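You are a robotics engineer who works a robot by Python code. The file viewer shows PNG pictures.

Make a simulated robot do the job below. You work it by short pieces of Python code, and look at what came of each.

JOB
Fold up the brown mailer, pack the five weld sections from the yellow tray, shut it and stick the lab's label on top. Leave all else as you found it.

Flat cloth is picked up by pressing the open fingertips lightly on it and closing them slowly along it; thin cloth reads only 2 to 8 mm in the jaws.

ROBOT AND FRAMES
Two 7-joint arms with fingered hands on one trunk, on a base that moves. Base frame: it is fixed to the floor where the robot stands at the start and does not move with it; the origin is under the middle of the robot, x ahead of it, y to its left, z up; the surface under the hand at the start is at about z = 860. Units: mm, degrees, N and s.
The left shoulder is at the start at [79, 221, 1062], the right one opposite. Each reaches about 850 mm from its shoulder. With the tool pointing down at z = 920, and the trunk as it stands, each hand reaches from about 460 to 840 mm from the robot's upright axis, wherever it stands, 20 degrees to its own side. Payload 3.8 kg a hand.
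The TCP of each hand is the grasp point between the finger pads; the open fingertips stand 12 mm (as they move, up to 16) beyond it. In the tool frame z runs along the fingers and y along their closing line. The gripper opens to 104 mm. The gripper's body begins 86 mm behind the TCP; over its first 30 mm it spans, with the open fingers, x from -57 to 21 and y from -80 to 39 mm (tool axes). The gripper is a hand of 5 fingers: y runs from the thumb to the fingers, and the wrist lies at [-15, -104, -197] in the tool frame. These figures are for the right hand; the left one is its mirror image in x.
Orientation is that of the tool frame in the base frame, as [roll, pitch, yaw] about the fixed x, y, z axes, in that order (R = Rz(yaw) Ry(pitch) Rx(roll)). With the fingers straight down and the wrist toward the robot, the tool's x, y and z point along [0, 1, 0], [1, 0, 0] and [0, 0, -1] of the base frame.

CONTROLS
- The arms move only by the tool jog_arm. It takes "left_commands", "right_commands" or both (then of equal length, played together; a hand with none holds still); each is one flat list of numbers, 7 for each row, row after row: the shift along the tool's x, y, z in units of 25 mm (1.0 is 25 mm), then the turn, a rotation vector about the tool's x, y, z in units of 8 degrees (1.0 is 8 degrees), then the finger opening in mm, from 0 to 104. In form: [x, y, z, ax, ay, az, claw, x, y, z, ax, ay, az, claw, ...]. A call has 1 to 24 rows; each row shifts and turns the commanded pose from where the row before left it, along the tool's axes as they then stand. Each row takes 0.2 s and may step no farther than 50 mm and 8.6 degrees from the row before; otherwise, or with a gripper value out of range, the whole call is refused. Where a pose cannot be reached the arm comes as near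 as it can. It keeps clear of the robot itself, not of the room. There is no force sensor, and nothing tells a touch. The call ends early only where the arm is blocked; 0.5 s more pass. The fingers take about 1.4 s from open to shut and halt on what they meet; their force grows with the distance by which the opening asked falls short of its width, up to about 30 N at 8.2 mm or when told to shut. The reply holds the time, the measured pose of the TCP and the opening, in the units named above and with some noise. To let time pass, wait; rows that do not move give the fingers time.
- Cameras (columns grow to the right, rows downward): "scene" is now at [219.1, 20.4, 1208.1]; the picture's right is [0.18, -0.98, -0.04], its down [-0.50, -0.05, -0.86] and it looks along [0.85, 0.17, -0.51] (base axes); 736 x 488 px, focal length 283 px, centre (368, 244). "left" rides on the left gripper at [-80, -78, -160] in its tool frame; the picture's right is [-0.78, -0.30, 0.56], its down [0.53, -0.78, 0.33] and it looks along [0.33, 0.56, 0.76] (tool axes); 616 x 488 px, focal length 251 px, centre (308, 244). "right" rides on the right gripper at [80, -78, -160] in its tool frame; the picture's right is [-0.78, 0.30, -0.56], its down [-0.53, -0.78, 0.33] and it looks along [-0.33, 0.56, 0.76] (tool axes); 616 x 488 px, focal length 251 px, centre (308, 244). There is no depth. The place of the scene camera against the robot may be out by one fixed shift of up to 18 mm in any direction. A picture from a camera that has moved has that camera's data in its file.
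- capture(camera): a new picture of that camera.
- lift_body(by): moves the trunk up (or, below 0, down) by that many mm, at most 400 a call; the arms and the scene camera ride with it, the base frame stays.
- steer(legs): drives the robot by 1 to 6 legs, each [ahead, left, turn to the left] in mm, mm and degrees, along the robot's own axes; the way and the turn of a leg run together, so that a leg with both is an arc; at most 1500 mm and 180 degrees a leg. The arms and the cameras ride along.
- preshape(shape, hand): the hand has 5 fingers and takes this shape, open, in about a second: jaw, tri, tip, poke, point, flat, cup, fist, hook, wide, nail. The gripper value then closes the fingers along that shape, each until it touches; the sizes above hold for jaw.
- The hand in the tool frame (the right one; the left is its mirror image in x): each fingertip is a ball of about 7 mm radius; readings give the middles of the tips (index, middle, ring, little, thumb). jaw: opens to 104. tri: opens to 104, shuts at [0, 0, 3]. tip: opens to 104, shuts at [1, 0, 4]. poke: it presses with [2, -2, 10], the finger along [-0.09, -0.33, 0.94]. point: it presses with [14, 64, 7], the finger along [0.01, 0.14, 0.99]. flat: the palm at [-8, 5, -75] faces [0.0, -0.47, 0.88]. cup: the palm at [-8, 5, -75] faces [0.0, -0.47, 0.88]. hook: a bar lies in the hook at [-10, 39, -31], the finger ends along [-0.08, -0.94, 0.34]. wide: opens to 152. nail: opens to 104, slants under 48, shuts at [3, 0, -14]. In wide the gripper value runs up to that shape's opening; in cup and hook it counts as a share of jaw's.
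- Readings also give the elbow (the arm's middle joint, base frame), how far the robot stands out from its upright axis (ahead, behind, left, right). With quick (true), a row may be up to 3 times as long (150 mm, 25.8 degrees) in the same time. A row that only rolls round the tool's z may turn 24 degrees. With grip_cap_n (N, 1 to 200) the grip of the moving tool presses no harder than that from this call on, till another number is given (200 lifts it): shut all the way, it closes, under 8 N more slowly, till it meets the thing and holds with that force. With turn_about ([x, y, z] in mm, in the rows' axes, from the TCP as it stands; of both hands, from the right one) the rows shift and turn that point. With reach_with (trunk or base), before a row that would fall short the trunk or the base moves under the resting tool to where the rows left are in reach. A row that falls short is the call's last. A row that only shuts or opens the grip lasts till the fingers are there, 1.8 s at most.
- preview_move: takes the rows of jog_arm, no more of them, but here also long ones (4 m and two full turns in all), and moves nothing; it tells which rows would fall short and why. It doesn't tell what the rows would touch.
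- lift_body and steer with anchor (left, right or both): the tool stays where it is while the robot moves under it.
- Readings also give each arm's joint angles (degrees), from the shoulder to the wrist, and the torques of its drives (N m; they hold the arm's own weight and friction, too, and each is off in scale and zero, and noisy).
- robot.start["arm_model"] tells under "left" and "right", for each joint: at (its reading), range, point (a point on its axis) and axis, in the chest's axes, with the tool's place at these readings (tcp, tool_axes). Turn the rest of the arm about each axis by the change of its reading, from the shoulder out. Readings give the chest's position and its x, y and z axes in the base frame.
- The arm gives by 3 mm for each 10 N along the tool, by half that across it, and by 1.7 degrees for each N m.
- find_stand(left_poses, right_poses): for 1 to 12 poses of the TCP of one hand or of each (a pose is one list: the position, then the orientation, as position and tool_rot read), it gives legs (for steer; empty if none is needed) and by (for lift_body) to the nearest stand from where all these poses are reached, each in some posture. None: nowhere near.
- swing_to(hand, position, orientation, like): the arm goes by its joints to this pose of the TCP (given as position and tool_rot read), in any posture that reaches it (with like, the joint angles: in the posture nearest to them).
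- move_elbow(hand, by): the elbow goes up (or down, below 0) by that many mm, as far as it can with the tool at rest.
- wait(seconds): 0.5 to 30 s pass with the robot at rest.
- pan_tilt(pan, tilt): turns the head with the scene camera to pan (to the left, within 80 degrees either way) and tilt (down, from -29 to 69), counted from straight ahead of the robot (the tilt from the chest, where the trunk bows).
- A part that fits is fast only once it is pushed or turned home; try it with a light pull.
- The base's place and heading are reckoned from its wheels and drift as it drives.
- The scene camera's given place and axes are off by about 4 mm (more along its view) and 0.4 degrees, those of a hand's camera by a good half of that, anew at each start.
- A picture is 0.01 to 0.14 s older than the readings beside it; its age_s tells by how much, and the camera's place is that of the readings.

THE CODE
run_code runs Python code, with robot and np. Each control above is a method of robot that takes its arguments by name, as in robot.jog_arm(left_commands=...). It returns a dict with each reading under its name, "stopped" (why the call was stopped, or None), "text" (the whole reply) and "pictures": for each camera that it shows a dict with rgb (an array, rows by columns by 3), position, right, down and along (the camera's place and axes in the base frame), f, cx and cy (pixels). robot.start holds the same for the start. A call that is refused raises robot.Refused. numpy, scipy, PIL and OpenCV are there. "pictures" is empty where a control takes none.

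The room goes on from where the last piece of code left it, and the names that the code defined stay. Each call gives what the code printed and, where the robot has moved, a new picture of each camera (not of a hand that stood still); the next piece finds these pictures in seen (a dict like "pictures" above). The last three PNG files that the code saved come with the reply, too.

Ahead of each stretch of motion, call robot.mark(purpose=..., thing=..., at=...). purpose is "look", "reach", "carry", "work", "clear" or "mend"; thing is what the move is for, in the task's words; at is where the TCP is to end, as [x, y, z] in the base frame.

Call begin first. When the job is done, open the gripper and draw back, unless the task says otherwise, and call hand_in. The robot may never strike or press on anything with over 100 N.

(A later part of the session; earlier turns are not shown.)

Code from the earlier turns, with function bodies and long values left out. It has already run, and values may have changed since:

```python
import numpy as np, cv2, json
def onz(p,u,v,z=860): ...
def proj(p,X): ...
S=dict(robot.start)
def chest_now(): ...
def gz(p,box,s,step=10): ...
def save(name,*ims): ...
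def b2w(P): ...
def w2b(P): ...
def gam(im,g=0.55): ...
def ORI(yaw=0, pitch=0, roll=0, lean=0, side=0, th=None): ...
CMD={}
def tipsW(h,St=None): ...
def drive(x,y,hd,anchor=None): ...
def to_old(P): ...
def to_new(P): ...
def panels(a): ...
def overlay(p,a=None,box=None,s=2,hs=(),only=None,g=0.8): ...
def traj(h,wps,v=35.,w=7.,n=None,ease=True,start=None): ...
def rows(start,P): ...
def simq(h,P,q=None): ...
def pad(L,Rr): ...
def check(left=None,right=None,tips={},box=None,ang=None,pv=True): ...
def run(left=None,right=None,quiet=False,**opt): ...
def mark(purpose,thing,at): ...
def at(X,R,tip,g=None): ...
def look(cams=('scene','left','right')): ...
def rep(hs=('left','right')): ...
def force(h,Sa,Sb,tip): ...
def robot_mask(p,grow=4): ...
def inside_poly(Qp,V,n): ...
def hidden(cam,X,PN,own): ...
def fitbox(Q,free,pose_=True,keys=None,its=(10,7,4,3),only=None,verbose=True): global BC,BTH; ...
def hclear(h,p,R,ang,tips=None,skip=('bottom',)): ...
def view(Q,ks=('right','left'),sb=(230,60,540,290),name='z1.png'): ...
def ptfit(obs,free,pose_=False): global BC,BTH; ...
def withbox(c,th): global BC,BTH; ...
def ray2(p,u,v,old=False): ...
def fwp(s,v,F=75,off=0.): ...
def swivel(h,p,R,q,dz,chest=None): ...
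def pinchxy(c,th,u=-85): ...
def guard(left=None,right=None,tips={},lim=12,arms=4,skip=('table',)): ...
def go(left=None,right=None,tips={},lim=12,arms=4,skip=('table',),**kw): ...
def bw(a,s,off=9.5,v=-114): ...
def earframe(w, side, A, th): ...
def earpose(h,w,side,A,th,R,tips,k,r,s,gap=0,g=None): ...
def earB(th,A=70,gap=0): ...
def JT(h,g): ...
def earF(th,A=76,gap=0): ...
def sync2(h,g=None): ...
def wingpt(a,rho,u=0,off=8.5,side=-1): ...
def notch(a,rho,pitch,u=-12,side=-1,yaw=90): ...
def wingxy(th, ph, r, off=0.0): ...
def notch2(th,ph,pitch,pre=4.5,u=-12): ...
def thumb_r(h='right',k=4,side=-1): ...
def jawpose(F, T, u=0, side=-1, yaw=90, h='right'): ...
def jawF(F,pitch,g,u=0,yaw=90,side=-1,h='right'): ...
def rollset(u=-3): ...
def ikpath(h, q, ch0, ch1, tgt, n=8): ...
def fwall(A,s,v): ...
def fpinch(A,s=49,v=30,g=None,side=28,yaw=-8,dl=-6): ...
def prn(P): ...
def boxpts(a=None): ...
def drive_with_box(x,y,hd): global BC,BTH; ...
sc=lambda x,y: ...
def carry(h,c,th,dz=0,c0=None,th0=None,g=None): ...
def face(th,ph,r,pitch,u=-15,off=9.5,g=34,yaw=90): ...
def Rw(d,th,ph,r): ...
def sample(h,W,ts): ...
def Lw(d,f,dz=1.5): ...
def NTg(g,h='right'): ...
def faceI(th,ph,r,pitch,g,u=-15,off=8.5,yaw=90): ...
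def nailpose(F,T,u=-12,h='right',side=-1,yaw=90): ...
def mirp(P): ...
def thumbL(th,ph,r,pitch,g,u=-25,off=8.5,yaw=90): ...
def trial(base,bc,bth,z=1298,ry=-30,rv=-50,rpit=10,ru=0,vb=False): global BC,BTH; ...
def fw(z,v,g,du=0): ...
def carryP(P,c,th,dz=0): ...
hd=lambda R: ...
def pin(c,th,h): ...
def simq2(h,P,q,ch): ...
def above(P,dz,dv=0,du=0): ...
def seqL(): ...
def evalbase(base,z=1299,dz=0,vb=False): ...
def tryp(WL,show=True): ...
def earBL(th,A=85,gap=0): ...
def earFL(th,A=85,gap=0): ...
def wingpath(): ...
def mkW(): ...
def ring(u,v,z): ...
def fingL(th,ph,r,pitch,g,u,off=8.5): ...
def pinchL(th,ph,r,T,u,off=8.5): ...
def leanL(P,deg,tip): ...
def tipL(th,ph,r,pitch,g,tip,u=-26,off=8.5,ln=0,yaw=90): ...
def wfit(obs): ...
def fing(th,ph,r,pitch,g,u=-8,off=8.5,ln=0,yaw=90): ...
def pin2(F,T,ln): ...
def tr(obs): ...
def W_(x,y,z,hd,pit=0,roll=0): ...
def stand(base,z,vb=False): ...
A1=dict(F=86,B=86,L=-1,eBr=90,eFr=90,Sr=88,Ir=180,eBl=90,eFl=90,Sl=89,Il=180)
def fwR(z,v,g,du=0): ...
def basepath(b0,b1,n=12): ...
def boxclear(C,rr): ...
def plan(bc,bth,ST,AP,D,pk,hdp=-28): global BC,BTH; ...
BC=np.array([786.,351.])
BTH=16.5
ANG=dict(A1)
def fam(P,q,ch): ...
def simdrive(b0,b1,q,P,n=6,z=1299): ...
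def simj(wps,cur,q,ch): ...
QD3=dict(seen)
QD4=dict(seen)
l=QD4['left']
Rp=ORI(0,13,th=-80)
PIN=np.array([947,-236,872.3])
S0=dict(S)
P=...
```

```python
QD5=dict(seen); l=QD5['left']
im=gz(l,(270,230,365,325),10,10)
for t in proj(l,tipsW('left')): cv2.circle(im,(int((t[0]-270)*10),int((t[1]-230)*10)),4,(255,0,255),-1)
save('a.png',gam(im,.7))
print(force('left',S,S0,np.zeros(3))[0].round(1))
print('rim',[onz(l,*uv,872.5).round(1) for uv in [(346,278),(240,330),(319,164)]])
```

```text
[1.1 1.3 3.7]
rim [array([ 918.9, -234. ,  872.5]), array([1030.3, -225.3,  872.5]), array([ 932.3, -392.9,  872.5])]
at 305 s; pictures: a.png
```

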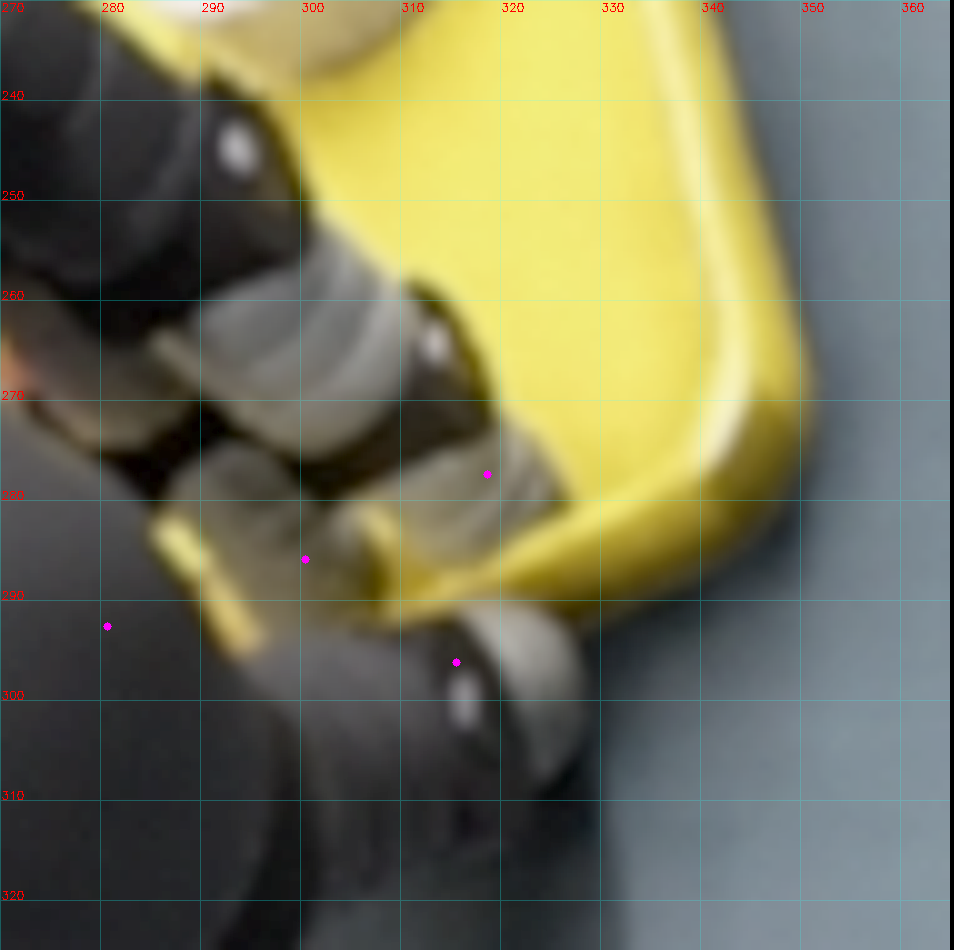

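```python
TP0=(np.array([947,-236,874.5]),Rp)
TP1=(np.array([860,55,874.5]),ORI(0,13,th=-70))
P=traj('left',[(np.array([943,-222,874.5]),Rp,0.),(TP1[0],TP1[1],0.)],v=22)
check(left=P,box=True,pv=True)
mark('carry','yellow tray',TP1[0])
r=go(left=P)
print(S['left_position'],S['left_tool_rot'],tipsW('left').round(1))
```

```text
left 15 rows; ikerr 0.0 margin [ 34.  50. 124.  35.  66.  68. 108.] q end [-32.  54.  18.  96.  98. -35. -54.] elbow [ 573.  383. 1147.]
    {'table': (3, 'thumb', 0), 'printer': (111, 'upper', 4), 'label': (119, 'upper', 4), 'card': (54, 'fore', 0), 'wall': (294, 'upper', 14)}
    arms apart (326, 'upper', 'upper', 0)
    box left {}
    preview: every row is in reach | left fingertips at the last pose, as now bent (base frame): [[857.0, 46.0, 872.0], [874.0, 50.0, 873.0], [890.0, 55.0, 877.0], [902.0, 68.0, 888.0], [858.0, 61.0, 870.0]]
L box [ -12.3 -303.9   12.6] err [ 0.4  0.3 -0.7] [ 1.3  1.5 -0. ] rot [ 0.  -0.1 -0.2] g 1.8 q [-33.  54.  18.  96.  98. -35. -55.] elb [ 574.  384. 1147.]
    tips [ -18.3 -310.4   10.9] [   0.2 -312.    10.2] [  15.2 -312.1   14.7] [  29.5 -302.1   25.3] [ -12.2 -298.6    9.9] tq [4.64, 9.21, 5.71, 3.05, 0.44, 0.48, 0.21]
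R box [-613.7 -578.8  125. ] err [0.2 0.7 1.2] [ 0.5 -0.1  1.7] rot [-0.  -0.1  0.1] g 39.1 q [ 23.  79. -40. 133.  61. -54.  18.] elb [ -47. -367. 1235.]
    tips [-589.  -585.7  118.7] [-595.6 -600.1  117.5] [-602.9 -616.7  121.5] [-607.5 -630.5  133.8] [-638.9 -565.7  123.9] tq [7.78, 8.34, 6.4, 2.33, -0.17, 0.51, 0.12]
t 308.3 chest [255.2, 44.9, 1299.2]
[860.3, 55.4, 873.8] [167.0, -0.1, 19.8] [[856.4  47.4 872. ]
 [874.6  51.2 871.3]
 [888.9  55.3 875.9]
 [899.8  69.  886.4]
 [858.9  60.5 871. ]]
at 308 s; pictures: scene, left
```

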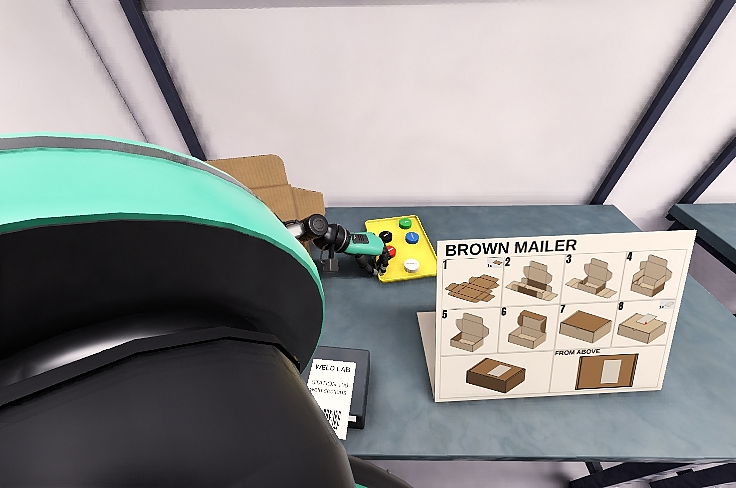

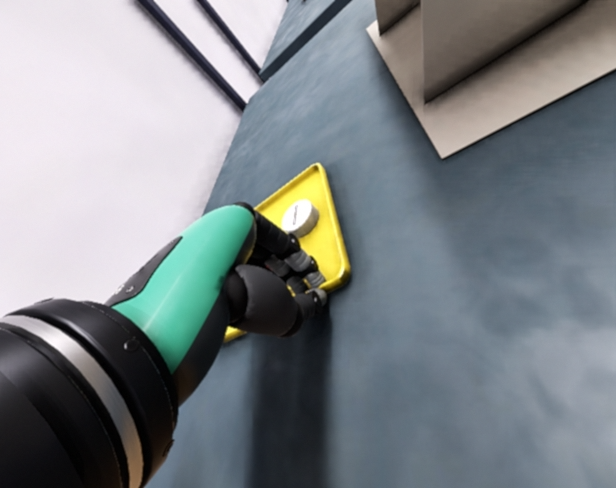

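```python
QP0=dict(seen)
save('a.png',gz(QP0['scene'],(355,205,450,290),11,5))
save('b.png',gz(QP0['left'],(265,185,335,250),12,5))
```

```text
at 308 s; pictures: a.png, b.png
```

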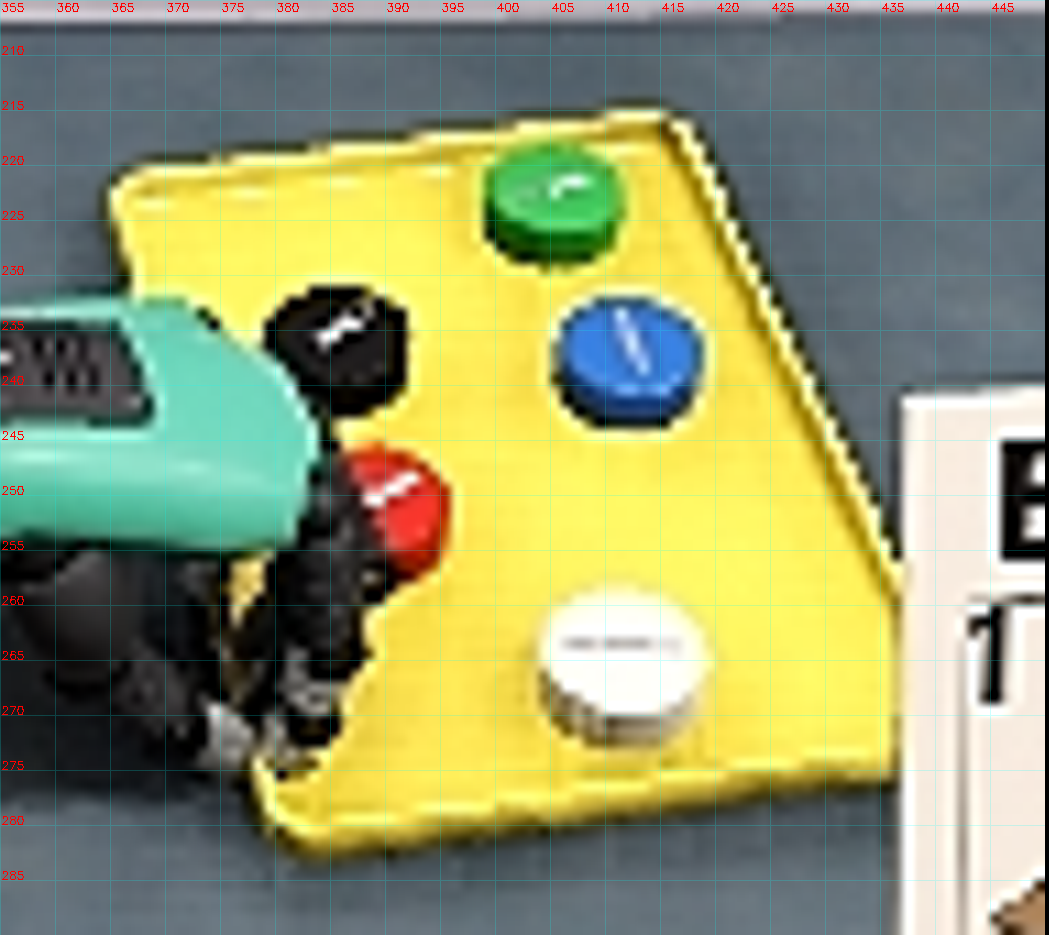

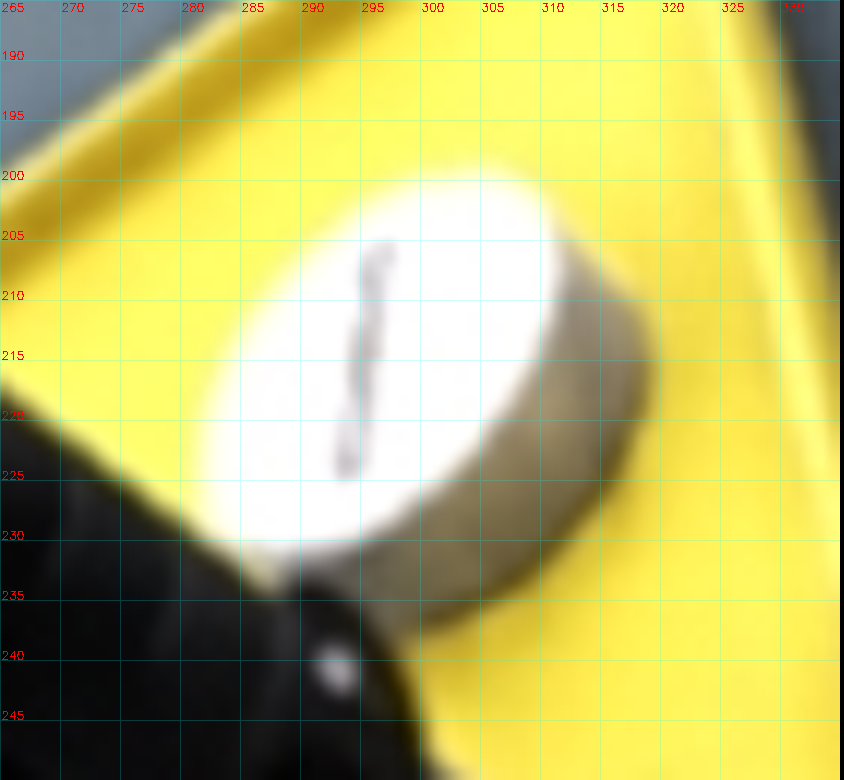

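```python
s=QP0['scene']; l=QP0['left']
print('white tri',tr([(s,(411.5,264.2)),(l,(296.7,215))]))
def circfit(P):
    P=np.array(P)[:,:2]; A=np.c_[2*P,np.ones(len(P))]; x=np.linalg.lstsq(A,(P**2).sum(1),rcond=None)[0]; return x[:2].round(1),round(float(np.sqrt(x[2]+x[:2]@x[:2])),1)
top=[(281.7,222),(285,212),(295,202),(305,198.7),(311.5,206),(309,215),(300,226),(289,231)]
bot=[(319.3,215),(316,225),(310,232),(300,238)]
for z in (876,879,882,885): print(z,circfit([onz(l,*uv,z) for uv in top]))
for z in (863,865,867): print('bot',z,circfit([onz(l,*uv,z) for uv in bot]))
SP=dict(white=(411.5,264.2),red=(388.8,250.2),black=(385.5,235.3),blue=(412.3,236.5),green=(405.3,222.2))
for z in (879,882):
    print(z,{k:onz(s,*uv,z).round(1)[:2].tolist() for k,uv in SP.items()})
print([onz(s,*uv,872.5).round().tolist() for uv in [(379,281.5),(364,220.7),(416.5,214.5),(436,260),(436,274.5)]])
```

```text
white tri (array([887.2, -25.8, 881.2]), [array([0. , 0.7]), array([-2. , -0.1])])
876 (array([891.3, -32. ]), 20.2)
879 (array([888. , -28.3]), 19.8)
882 (array([884.8, -24.6]), 19.3)
885 (array([881.6, -21. ]), 18.9)
bot 863 (array([890.6, -30.7]), 19.8)
bot 865 (array([888.7, -28.5]), 19.6)
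bot 867 (array([886.7, -26.3]), 19.3)
879 {'white': [892.0, -26.0], 'red': [940.4, 35.6], 'black': [1002.7, 47.9], 'blue': [1003.2, -30.3], 'green': [1069.0, -10.1]}
882 {'white': [889.2, -25.7], 'red': [937.3, 35.6], 'black': [999.3, 47.8], 'blue': [999.8, -30.0], 'green': [1065.2, -9.9]}
[[832.0, 56.0, 872.0], [1075.0, 119.0, 872.0], [1120.0, -47.0, 872.0], [919.0, -93.0, 872.0], [867.0, -89.0, 872.0]]
at 308 s; pictures: none, as the robot has not moved
```

```python
PK=dict(white=(887.5,-27.3,-45),black=(998,46.7,-33),red=(936,34.5,-33),blue=(998.5,-31.4,-35),green=(1064,-11.2,-40))
PL=dict(white=(-16,-76,0),black=(-16,-14,0),red=(-16,48,-4),blue=(22,-52,2),green=(22,10,2))
OFF=np.array([2.5,0,0])
def pickP(k,z=877.,g=52.):
    x,y,h=PK[k]; R=ORI(0,4,th=h); return (np.array([x,y,z])-R@OFF,R,g)
def placeP(k,z=16.,g=0.):
    u,v,h=PL[k]; R=ORI(0,4,th=h); return (b2w((u,v,z))-R@OFF,R,g)
def viaP(g,h=-16): return (b2w((-8,-215,116)),ORI(0,4,th=h),g)
def up(P,dz,g=None,d=(0,0)): return (P[0]+np.array([d[0],d[1],dz]),P[1],P[2] if g is None else g)
q=np.array(S['left_joint angles']); cur=CMD['left']; ch=chest_now(); done=[]
for k in PK:
    a=pickP(k); b=placeP(k)
    q,cur=simj([('pre',up(a,25)),(k,a),('lift',up(a,40,d=(-6,12))),('via',viaP(0)),('over',up(b,98)),('pl',b),('over',up(b,98)),('via',viaP(0))],cur,q,ch)
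    T=JT('left',49); W=T@b[1].T+b[0]
    print('   walls',hclear('left',b[0],b[1],A1,tips=T),'pucks',[round(np.linalg.norm((W-b2w((*PL[j][:2],0)))[[0,1,2,4],:2],axis=1).min()-27) for j in done]); done.append(k)
```

```text
pre [ -7.  57.  -4. 102.  43. -46.  20.] 0 [ 625.  332. 1137.] (55, 'cam') 119 (64, 'Dr')
   white [ -6.  55.  -7.  99.  41. -43.  19.] 0 [ 621.  326. 1127.] (67, 'cam') 141 (115, 'Sr')
   lift [-13.  61.   0. 106.  44. -46.  22.] 0 [ 624.  347. 1152.] (48, 'cam') 156 (130, 'Sr')
   via [-50.  41.  44. 130.  34. -61.  37.] 0 [ 493.  418. 1153.] (47, 'cam') 177 (57, 'Dr')
   over [-63.  20.  57. 135.  35. -57.  35.] 0 [ 374.  421. 1167.] (116, 'cam') 167 (24, 'Ir')
   pl [-56.  18.  43. 123.  22. -46.  35.] 0 [ 373.  400. 1134.] (203, 'cam') 103 (4, 'bottom')
   over [-63.  20.  57. 135.  35. -57.  35.] 0 [ 375.  423. 1170.] (203, 'cam') 117 (16, 'Ir')
   via [-50.  42.  44. 130.  34. -61.  38.] 0 [ 494.  419. 1155.] (105, 'cam') 167 (24, 'Ir')
   walls {'F': (19, 'thumb'), 'eFr': (25, 'f0'), 'eBr': (14, 'f0'), 'Sr': (19, 'f0'), 'spr': (15, 'f0'), 'Ir': (12, 'f0')} pucks []
   pre [  4.  65. -13.  81.  55. -38.  18.] 0 [ 658.  323. 1173.] (100, 'cam') 195 (40, 'Dr')
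   black [  6.  62. -15.  78.  54. -36.  16.] 0 [ 656.  315. 1159.] (175, 'cam') 185 (42, 'Dr')
   lift [ -2.  70. -10.  85.  57. -37.  20.] 0 [ 658.  339. 1194.] (159, 'cam') 203 (40, 'Dr')
   via [-57.  46.  46. 130.  34. -58.  43.] 0 [ 506.  430. 1182.] (101, 'cam') 193 (38, 'Dr')
   over [-65.  12.  64. 132.  46. -52.  20.] 0 [ 334.  409. 1172.] (117, 'cam') 170 (24, 'Sr')
   pl [-58.  10.  51. 120.  36. -42.  17.] 0 [ 337.  388. 1136.] (263, 'cam') 103 (4, 'bottom')
   over [-65.  12.  64. 132.  46. -52.  20.] 0 [ 334.  410. 1174.] (263, 'cam') 117 (20, 'bottom')
   via [-46.  38.  43. 130.  33. -63.  33.] 0 [ 485.  407. 1134.] (105, 'cam') 170 (24, 'Sr')
   walls {'F': (19, 'thumb')} pucks [26]
   pre [-12.  57.   4.  97.  41. -46.  25.] 0 [ 617.  343. 1141.] (87, 'cam') 167 (52, 'Dr')
   red [-11.  55.   1.  94.  39. -43.  24.] 0 [ 614.  337. 1130.] (120, 'cam') 151 (83, 'Dr')
   lift [-18.  60.  10. 101.  43. -46.  25.] 0 [ 614.  358. 1154.] (103, 'cam') 166 (83, 'Dr')
   via [-49.  40.  43. 130.  34. -62.  36.] 0 [ 491.  415. 1148.] (88, 'cam') 183 (51, 'Dr')
   over [-65.   7.  71. 125.  63. -50.  -3.] 0 [ 311.  398. 1173.] (118, 'cam') 171 (25, 'Ir')
   pl [-58.   6.  59. 113.  56. -40.  -9.] 0 [ 320.  380. 1137.] (317, 'upper') 133 (4, 'bottom')
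   over [-65.   7.  71. 125.  63. -50.  -3.] 0 [ 311.  398. 1173.] (317, 'upper') 144 (20, 'bottom')
   via [-41.  33.  42. 130.  32. -66.  28.] 0 [ 476.  391. 1110.] (105, 'cam') 171 (25, 'Ir')
   walls {'F': (20, 'thumb'), 'spl': (23, 'palm'), 'Il': (23, 'palm')} pucks [81, 24]
   pre [ 17.  47.  -8.  76.  41. -50.  10.] 0 [ 652.  251. 1110.] (81, 'cam') 126 (52, 'Dr')
   blue [ 17.  45.  -9.  73.  40. -46.   8.] 0 [ 649.  245. 1104.] (157, 'fore') 117 (102, 'Dr')
   lift [ 13.  49.  -6.  81.  42. -51.  11.] 0 [ 649.  269. 1116.] (141, 'cam') 126 (101, 'Dr')
   via [-46.  38.  43. 130.  33. -63.  33.] 0 [ 485.  407. 1134.] (82, 'cam') 144 (52, 'Dr')
   over [-57.  21.  60. 128.  39. -59.  28.] 0 [ 390.  414. 1148.] (117, 'cam') 190 (24, 'Sr')
   pl [-51.  19.  47. 116.  29. -47.  27.] 0 [ 388.  393. 1119.] (234, 'cam') 126 (4, 'bottom')
   over [-57.  22.  60. 128.  39. -58.  28.] 0 [ 390.  415. 1150.] (234, 'cam') 138 (19, 'B')
   via [-46.  38.  43. 130.  33. -63.  34.] 0 [ 486.  409. 1137.] (105, 'cam') 190 (24, 'Sr')
   walls {'B': (6, 'f2'), 'L': (15, 'f2')} pucks [3, 6, 68]
   pre [ 35.  48. -19.  51.  60. -44. -15.] 0 [ 688.  215. 1145.] (97, 'cam') 161 (43, 'Dr')
   green [ 36.  45. -20.  46.  61. -41. -19.] 0 [ 687.  202. 1139.] (168, 'fore') 155 (64, 'Dr')
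   lift [ 31.  52. -18.  58.  61. -45. -12.] 0 [ 686.  236. 1148.] (180, 'fore') 160 (61, 'Dr')
   via [-56.  46.  46. 130.  34. -58.  43.] 0 [ 504.  429. 1179.] (98, 'cam') 171 (42, 'Dr')
   over [-65.  18.  66. 124.  50. -51.  19.] 0 [ 360.  422. 1177.] (118, 'cam') 187 (25, 'Sr')
   pl [-57.  17.  53. 113.  40. -40.  17.] 0 [ 366.  403. 1141.] (293, 'cam') 133 (4, 'bottom')
   over [-65.  18.  66. 124.  50. -51.  19.] 0 [ 360.  423. 1179.] (292, 'cam') 144 (19, 'B')
   via [-48.  40.  43. 130.  33. -62.  36.] 0 [ 490.  414. 1145.] (105, 'cam') 187 (25, 'Sr')
   walls {'B': (6, 'f2'), 'L': (15, 'f2')} pucks [65, 3, 6, 27]
at 308 s; pictures: none, as the robot has not moved
```

```python
a=pickP('white'); c=CMD['left']
P=[(c[0],c[1],10.),(c[0]+[0,0,3],c[1],18.)]
P+=traj('left',[(c[0]+[2,-6,22],ORI(0,11,th=-66),26.),up(a,24,52.),a],v=22,start=P[-1])
P+=[(a[0],a[1],0.)]
check(left=P,tips={'left':JT('left',40)})
mark('reach','white weld section',a[0])
r=go(left=P,grip_cap_n=15)
print(S['left_position'],S['left_grip_width'],S['left_fingertips'])
```

```text
left 10 rows; ikerr 0.0 margin [ 29.  77. 127.  41.  66.  72. 118.] q end [ -5.  57.  -9.  99.  41. -42.  21.] elbow [ 627.  328. 1135.]
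    {'table': (-2, 'thumb', 0), 'printer': (116, 'cam', 0), 'label': (142, 'cam', 0), 'card': (58, 'cam', 6), 'wall': (288, 'upper', 2)}
    arms apart (326, 'upper', 'upper', 0)
    preview: every row is in reach | left fingertips at the last pose, as now bent (base frame): [[886.0, -37.0, 875.0], [900.0, -26.0, 874.0], [912.0, -16.0, 878.0], [918.0, -1.0, 890.0], [882.0, -24.0, 875.0]]
L box [ -12.4 -392.4   16.9] err [-0.7  0.3  1.6] [0.5 0.4 1.3] rot [ 0.1 -0.2  0.1] g 32.4 q [ -6.  54.  -6.  99.  40. -44.  18.] elb [ 619.  325. 1123.]
    tips [  -7.5 -414.4   14. ] [   7.2 -405.6   14.2] [  19.5 -394.1   18.4] [  32.5 -386.5   30.2] [ -26.4 -368.9   11.5] tq [7.26, 8.25, 5.37, 3.53, -0.18, 0.9, -0.01]
R box [-614.  -578.7  125.1] err [-0.1  0.8  1.2] [0.2 0.1 1.8] rot [-0.  -0.1  0.1] g 39.1 q [ 23.  79. -40. 133.  61. -54.  18.] elb [ -47. -367. 1235.]
    tips [-589.3 -585.5  118.7] [-595.9 -599.9  117.6] [-603.2 -616.6  121.5] [-607.8 -630.4  133.9] [-639.2 -565.6  123.9] tq [7.56, 8.04, 6.45, 2.22, -0.09, 0.52, 0.1]
t 312.4 chest [254.7, 45.0, 1299.2]
[885.0, -29.0, 878.6] 32.4 [[-6.2, 21.5, 4.4], [10.9, 20.8, 4.2], [27.2, 16.8, -0.2], [42.3, 17.2, -11.9], [-1.0, -27.6, 3.5]]
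at 312 s; pictures: scene, left
```

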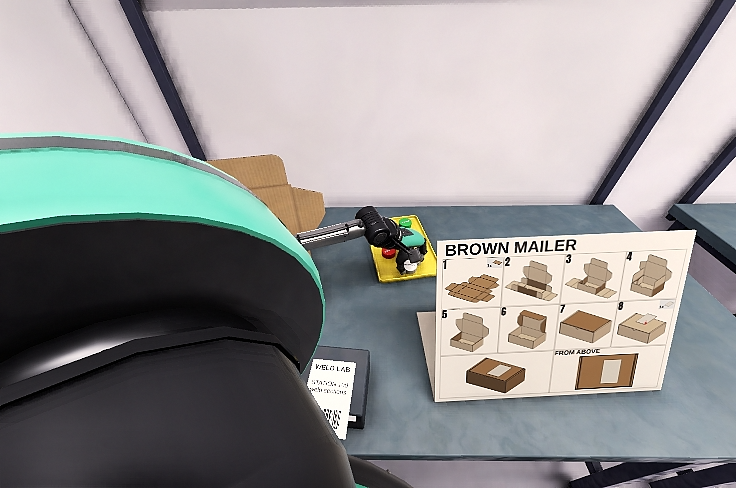

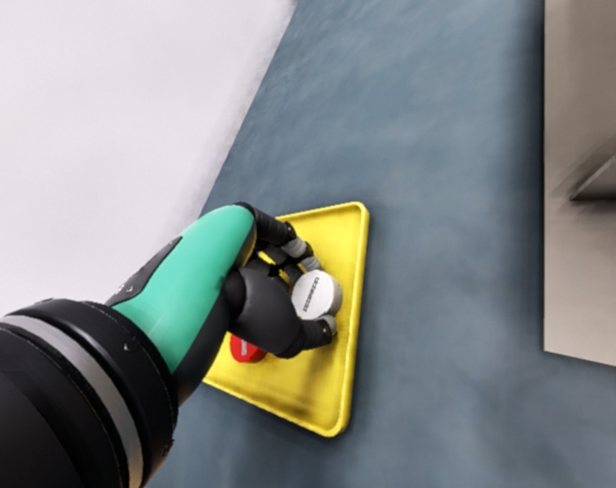

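```python
a=CMD['left']; b=placeP('white')
P=traj('left',[up(a,22,d=(-1,4)),(np.array([868,50,955.]),ORI(0,4,th=-30),0.),viaP(0.),up(b,100)],v=36)
check(left=P,box=True)
mark('carry','white weld section',b[0])
r=go(left=P)
```

```text
left 11 rows; ikerr 0.0 margin [  4.  43.  89.   9. 122.  54. 135.] q end [-62.  20.  58. 135.  35. -58.  34.] elbow [ 373.  420. 1164.]
    {'table': (22, 'thumb', 0), 'printer': (151, 'fore', 0), 'label': (166, 'fore', 0), 'card': (44, 'cam', 2), 'wall': (242, 'upper', 9)}
    arms apart (326, 'upper', 'upper', 0)
    box left {}
    preview: every row is in reach | left fingertips at the last pose, as now bent (base frame): [[814.0, 266.0, 975.0], [814.0, 283.0, 975.0], [808.0, 299.0, 979.0], [809.0, 314.0, 991.0], [765.0, 272.0, 973.0]]
L box [-16.5 -76.9 116.8] err [0.1 1.5 0.3] [0.3 1.4 1.3] rot [-0.1  0.1 -0.1] g 29.2 q [-50.  12.  58. 136.  34. -65.  22.] elb [ 363.  381. 1111.]
    tips [  2.6 -89.1 113.9] [  6.8 -72.5 114. ] [  5.6 -55.4 118.3] [ 10.6 -41.8 129.8] [-42.3 -69.1 112.5] tq [-2.48, 4.58, 4.38, 4.6, -0.33, 0.74, 0.13]
R box [-613.5 -578.4  125. ] err [0.2 0.8 1.1] [1.  0.8 1.7] rot [0.  0.  0.1] g 39.1 q [ 23.  78. -40. 133.  61. -54.  18.] elb [ -47. -367. 1235.]
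    tips [-588.8 -585.2  118.6] [-595.3 -599.6  117.5] [-602.6 -616.2  121.4] [-607.2 -630.   133.8] [-638.6 -565.3  123.9] tq [7.72, 8.13, 6.38, 2.29, -0.12, 0.51, 0.12]
t 315.3 chest [255.2, 45.0, 1299.7]
at 315 s; pictures: scene, left
```

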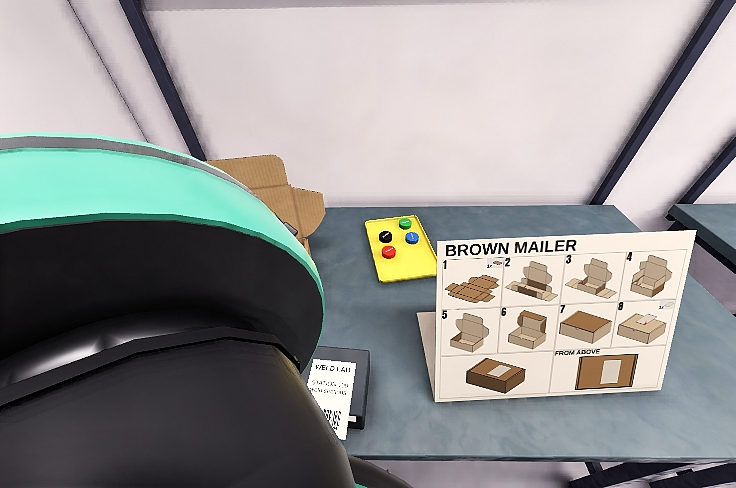

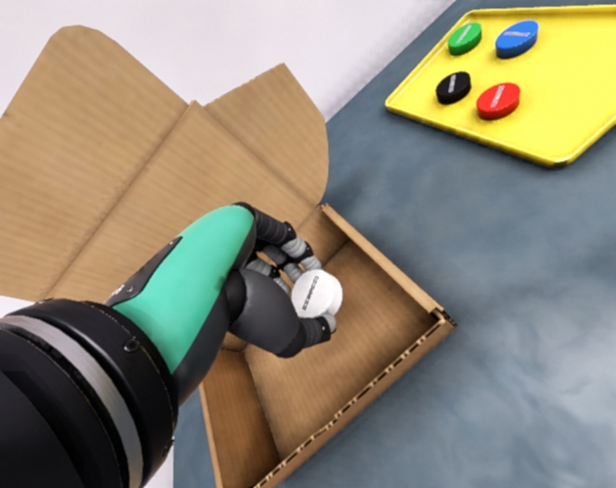

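```python
QP1=dict(seen); l=QP1['left']
print(S['left_fingertips'])
save('a.png',gz(l,(265,235,365,350),8,10))
save('b.png',overlay(l,A1,box=(150,150,500,488),s=3))
```

```text
[[-6.2, 21.5, 4.4], [10.9, 20.8, 4.2], [27.0, 15.1, -0.5], [41.4, 16.8, -11.9], [0.2, -27.2, 2.5]]
at 315 s; pictures: a.png, b.png
```

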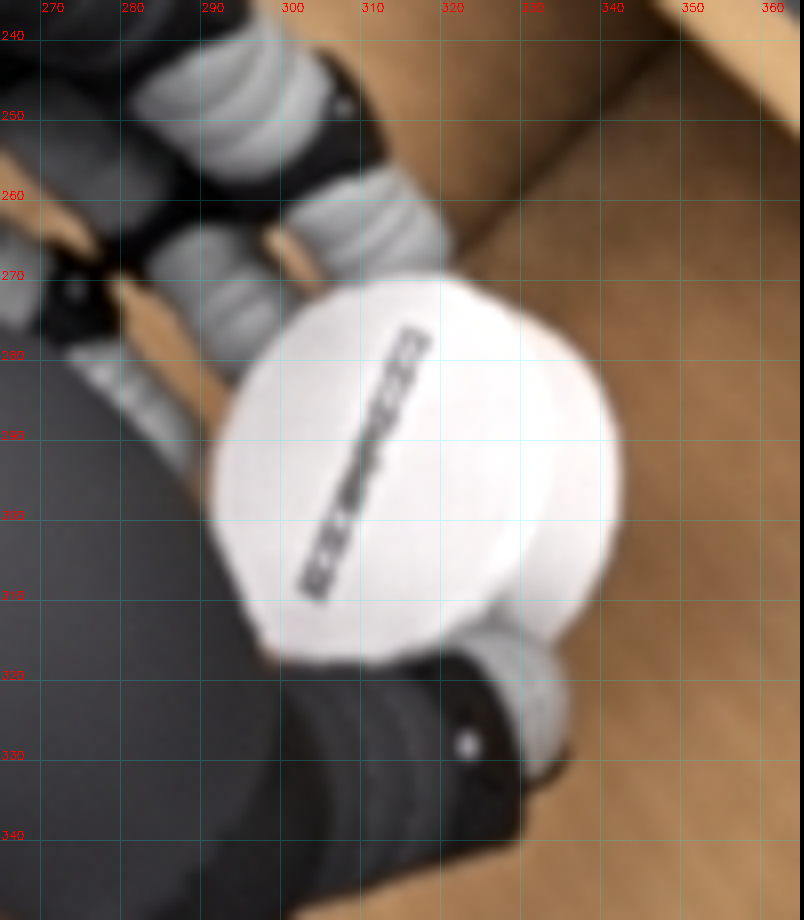

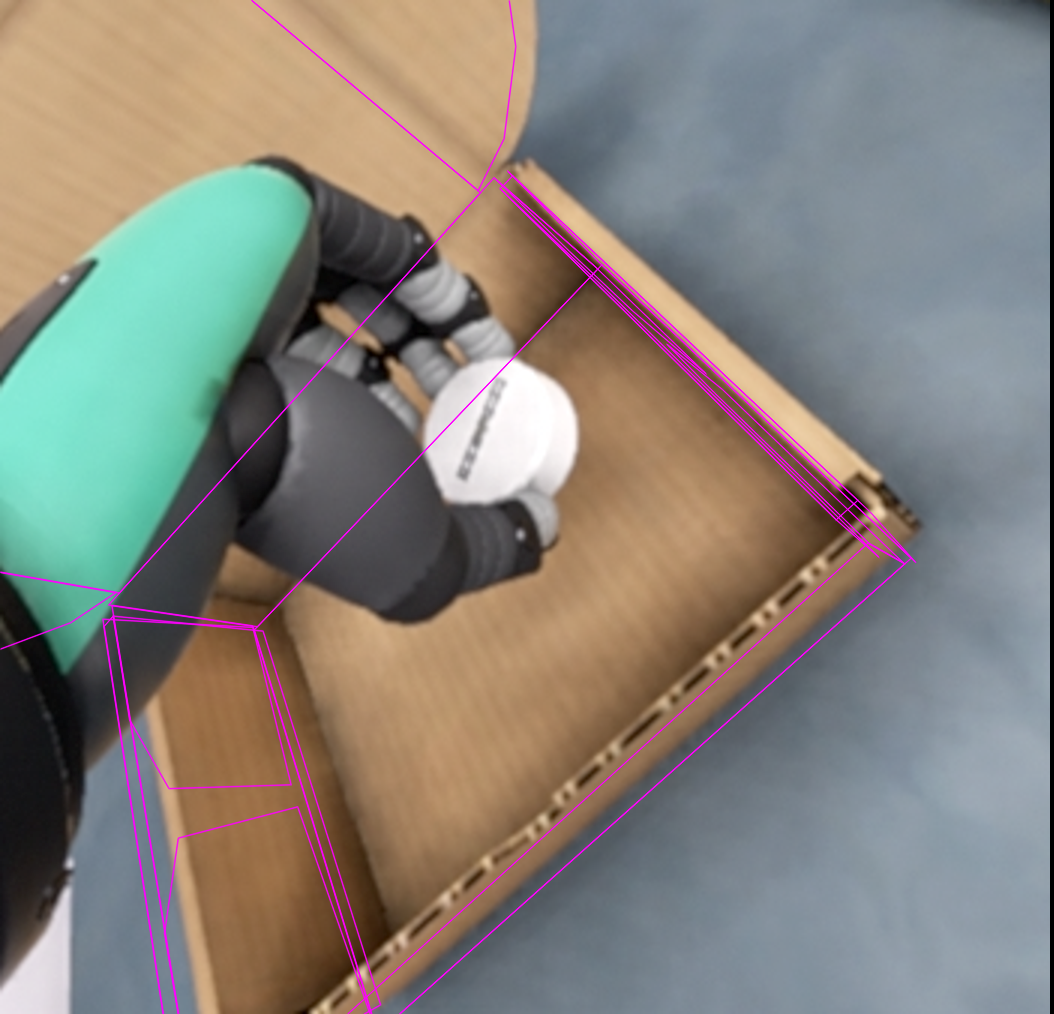

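```python
BC_old,BTH_old=BC.copy(),BTH
ANG.update(A1)
BC=BC+np.array([8,-8.]); fitbox({'left':l},['B','L'],its=(10,7,4,3))
save('b.png',overlay(l,None,box=(0,0,500,488),s=2))
print(w2b(CMD['left'][0]))
s=QP1['scene']; save('a.png',gz(s,(355,205,450,290),11,5))
save('c.png',gz(l,(420,10,560,130),7,10))
```

```text
fit [790.1 345.8] 15.81 {'F': 86, 'B': 93.4, 'L': -16.4, 'eBr': 90, 'eFr': 90, 'Sr': 88, 'Ir': 180, 'eBl': 90, 'eFl': 90, 'Sl': 89, 'Il': 180} n {'left': 102} med 0.49 {'B': 0, 'L': 0}
[-18.3 -72.4 116. ]
at 315 s; pictures: b.png, a.png, c.png
```

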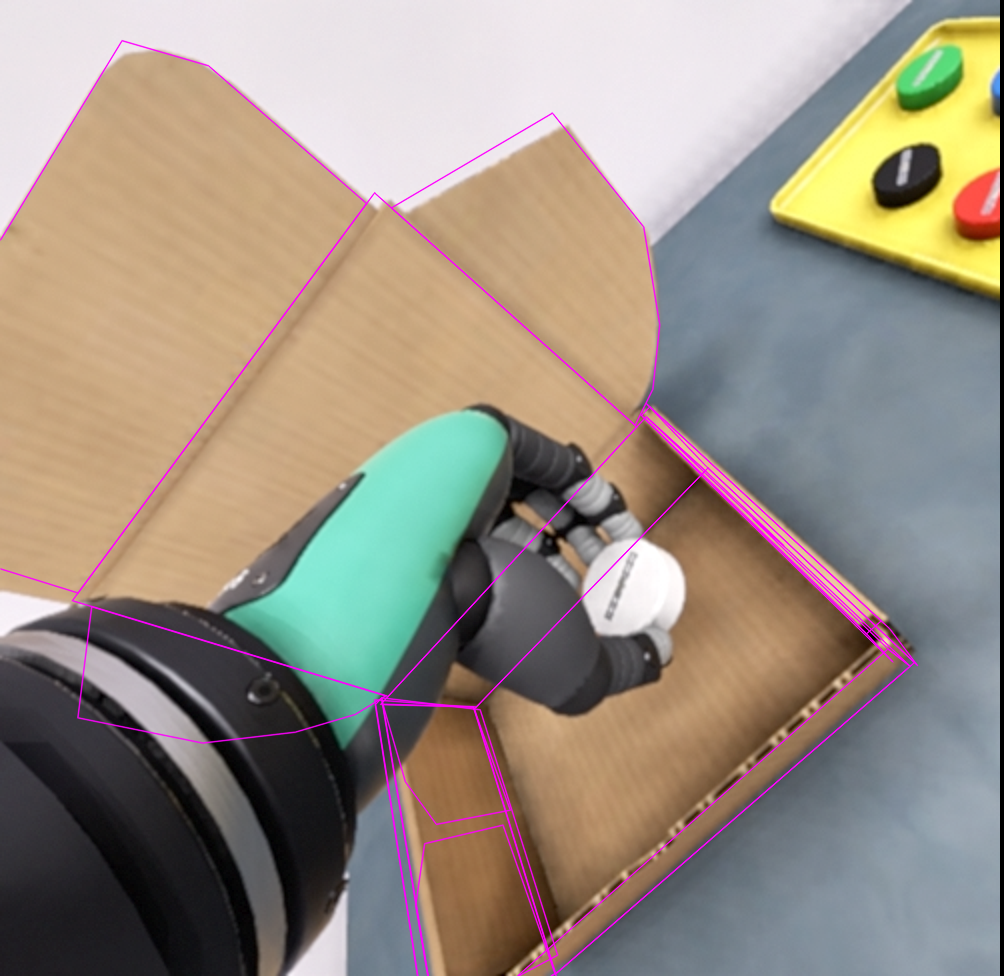

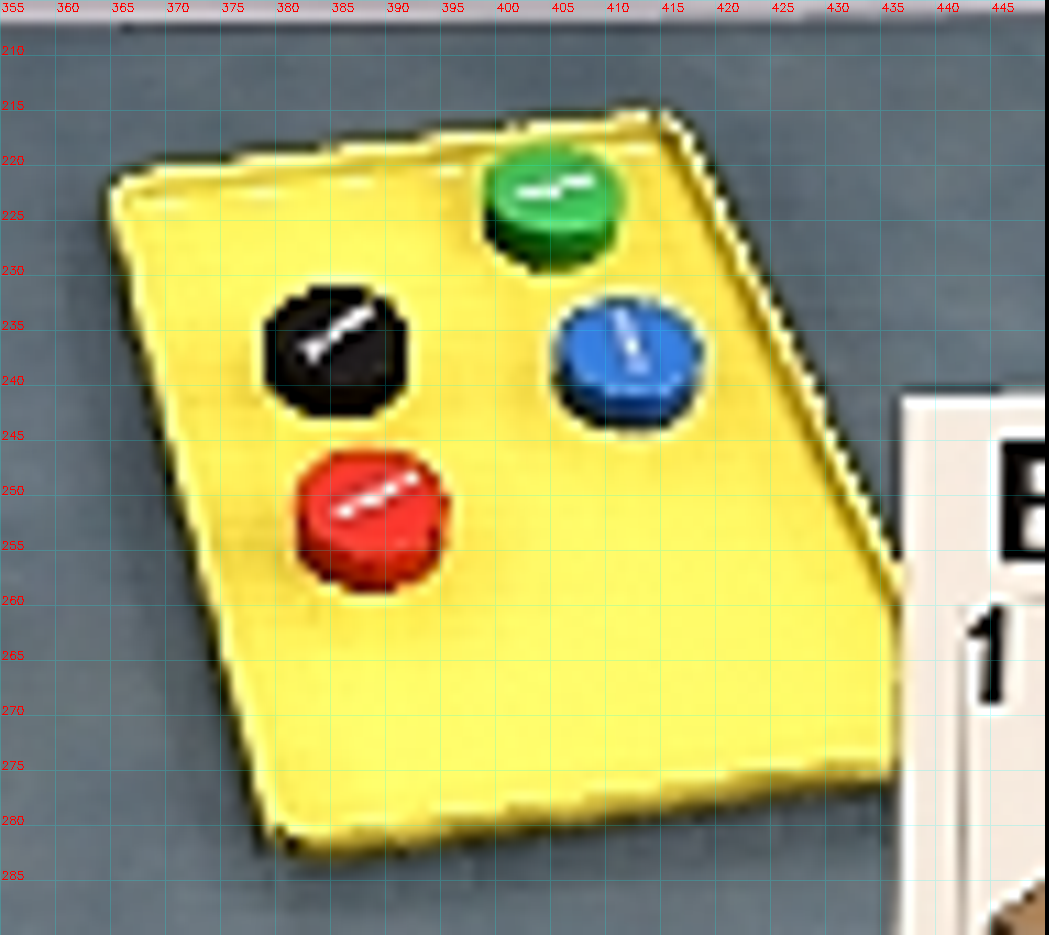

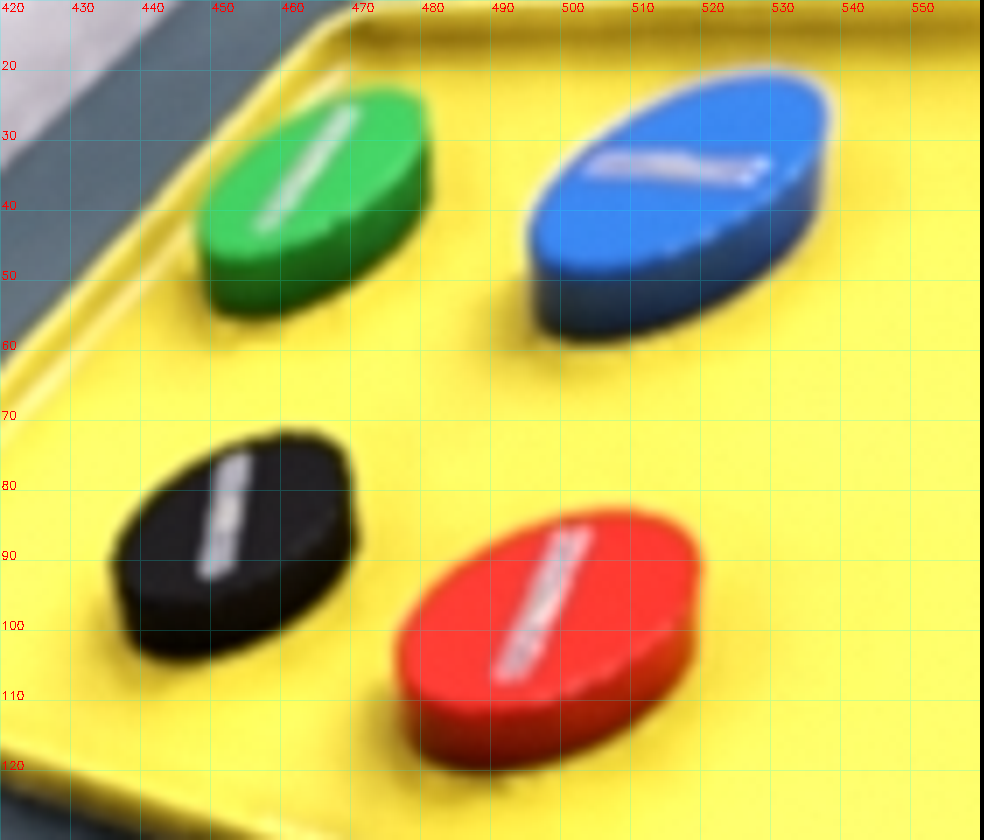

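```python
print('floor BR',w2b(onz(l,349.5,239,864.5)).round(1),'floor BL',w2b(onz(l,244,351,864.5)).round(1),'floor L',w2b(onz(l,279,458,864.5)).round(1),'floor B',w2b(onz(l,322,266,864.5)).round(1))
print('spine R',[w2b(onz(l,*uv,944)).round(1) for uv in [(327,204),(443,307)]],'front top',[w2b(onz(l,*uv,940)).round(1) for uv in [(446,320),(380,377),(260,485)]])
ANG.update(A1); fitbox({'left':l,'scene':QP1['scene']},['L'],its=(7,4,3))
print('floor BR',w2b(onz(l,349.5,239,864.5)).round(1),'floor BL',w2b(onz(l,244,351,864.5)).round(1))
s=QP1['scene']
for k,a_,b_ in [('red',(388.7,250.2),(498,97)),('black',(385.4,235.4),(453,83.5)),('blue',(412.2,236.5),(517,34)),('green',(405.3,222.3),(464.5,34.5))]:
    print(k,tr([(s,a_),(l,b_)])[0].round(1),onz(l,*b_,879.5).round(1),PK[k])
```

```text
floor BR [  77.4 -113.7    3. ] floor BL [ 73.3 107.    3. ] floor L [-60.6 107.7   3. ] floor B [ 79.  -61.8   3. ]
spine R [array([  71.2, -126.2,   82.5]), array([ -77.8, -127.9,   82.5])] front top [array([ -83.8, -123. ,   78.5]), array([-83.1, -62.8,  78.5]), array([-84. ,  68.2,  78.5])]
fit [789.9 345.6] 15.97 {'F': 86, 'B': 86, 'L': 1.4, 'eBr': 90, 'eFr': 90, 'Sr': 88, 'Ir': 180, 'eBl': 90, 'eFl': 90, 'Sl': 89, 'Il': 180} n {'left': 96, 'scene': 77} med 0.66 {'L': 0}
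floor BR [  77.3 -113.8    3. ] floor BL [ 73.9 106.9   3. ]
red [939.7  36.2 877.4] [934.9  38.7 879.5] (936, 34.5, -33)
black [1001.6   48.1  878.1] [997.7  49.5 879.5] (998, 46.7, -33)
blue [1004.1  -30.2  876.4] [997.6 -26.4 879.5] (998.5, -31.4, -35)
green [1070.5  -10.6  875.6] [1061.7   -6.5  879.5] (1064, -11.2, -40)
at 315 s; pictures: none, as the robot has not moved
```

```python
BC=np.array([790.6,343.2]); ANG.update(A1)
PK.update(black=(998.5,48,-33),red=(936.3,36.3,-33),blue=(999,-30,-35),green=(1064.5,-10,-40))
def setdown(k):
    b=placeP(k,z=15.8)
    P=traj('left',[up(b,45),b],v=28)+[(b[0],b[1],47.)]
    return P
def fetch(k,prev):
    b=placeP(prev,g=47.); a=pickP(k)
    mid=(a[0]*.55+viaP(0)[0]*.45); mid[2]=945
    P=traj('left',[up(b,50),up(b,98,d=(0,-10)),viaP(50.),(mid,ORI(0,4,th=(PK[k][2]-16)/2-4),52.),up(a,24),a],v=36)
    return P+[(a[0],a[1],0.)],a
mark('carry','white weld section',placeP('white')[0])
r=go(left=setdown('white')); print(S['left_grip_width'])
Ql=look(('left',))['left']; save('a.png',Ql['rgb'])
P,a=fetch('black','white'); check(left=P,box=True,tips={'left':JT('left',48)})
mark('reach','black weld section',a[0])
r=go(left=P); print(S['left_position'],S['left_grip_width'],S['left_fingertips'])
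```

```text
L box [-17.2 -76.9  15.8] err [-0.8  1.9 -0.6] [-0.2  1.1  0.5] rot [ 0.   0.1 -0.1] g 48.0 q [-45.   8.  46. 123.  23. -52.  20.] elb [ 355.  350. 1086.]
    tips [ 12.  -91.7  14. ] [ 15.4 -75.5  14.1] [ 19.7 -59.6  18.2] [ 25.2 -45.1  30.1] [-49.9 -68.    9.9] tq [-2.21, 4.45, 3.85, 5.92, -0.15, 0.85, 0.06]
R box [-610.6 -575.2  125.1] err [0.  0.7 1.2] [0.8 0.9 1.8] rot [-0.  -0.1  0.1] g 39.1 q [ 23.  78. -40. 133.  61. -54.  18.] elb [ -47. -367. 1235.]
    tips [-585.9 -581.8  118.7] [-592.3 -596.2  117.6] [-599.4 -612.9  121.5] [-603.9 -626.7  133.9] [-635.9 -562.3  123.9] tq [7.6, 8.05, 6.38, 2.21, -0.13, 0.54, 0.11]
t 317.7 chest [254.9, 45.1, 1299.7]
48.0
left 15 rows; ikerr 0.0 margin [ 19.  32.  92.   8. 119.  45. 147.] q end [  4.  46.   6.  78.  45. -47.   1.] elbow [ 622.  286. 1099.]
    {'table': (5, 'thumb', 13), 'printer': (119, 'cam', 0), 'label': (137, 'cam', 0), 'card': (92, 'cam', 7), 'wall': (287, 'upper', 3)}
    arms apart (326, 'upper', 'upper', 0)
    box left {'eBr': (15, 'f0', 0), 'spr': (14, 'f0', 0), 'Ir': (13, 'f0', 0)}
    preview: every row is in reach | left fingertips at the last pose, as now bent (base frame): [[1021.0, 24.0, 876.0], [1030.0, 39.0, 876.0], [1038.0, 52.0, 880.0], [1047.0, 64.0, 892.0], [969.0, 65.0, 872.0]]
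L box [ 117.6 -342.    17.3] err [0.3 0.9 1.8] [1.3 0.4 1.8] rot [-0.  -0.1  0.1] g 29.9 q [  4.  45.   7.  78.  44. -48.   0.] elb [ 622.  281. 1095.]
    tips [ 127.4 -362.    14.4] [ 139.1 -350.6   14.3] [ 147.4 -335.2   18. ] [ 160.9 -326.5   31.1] [  99.4 -320.7   11.9] tq [7.88, 9.41, 4.28, 4.24, -0.06, 0.87, 0.02]
R box [-611.4 -575.   124.7] err [-0.3  0.8  1.2] [-0.4  1.2  1.1] rot [-0.  -0.1  0.1] g 39.1 q [ 23.  78. -40. 133.  61. -54.  18.] elb [ -47. -367. 1235.]
    tips [-586.6 -581.6  118.4] [-593.  -596.   117.2] [-600.2 -612.7  121.2] [-604.7 -626.6  133.5] [-636.6 -562.1  123.6] tq [7.66, 8.2, 6.42, 2.23, -0.12, 0.55, 0.1]
t 322.2 chest [253.8, 45.0, 1299.5]
[997.2, 46.9, 878.8] 29.9 [[-5.8, 21.3, 4.4], [10.6, 20.4, 4.5], [27.0, 14.5, 0.4], [42.9, 17.8, -12.5], [0.3, -28.3, 3.4]]
at 322 s; pictures: scene, left, a.png
```

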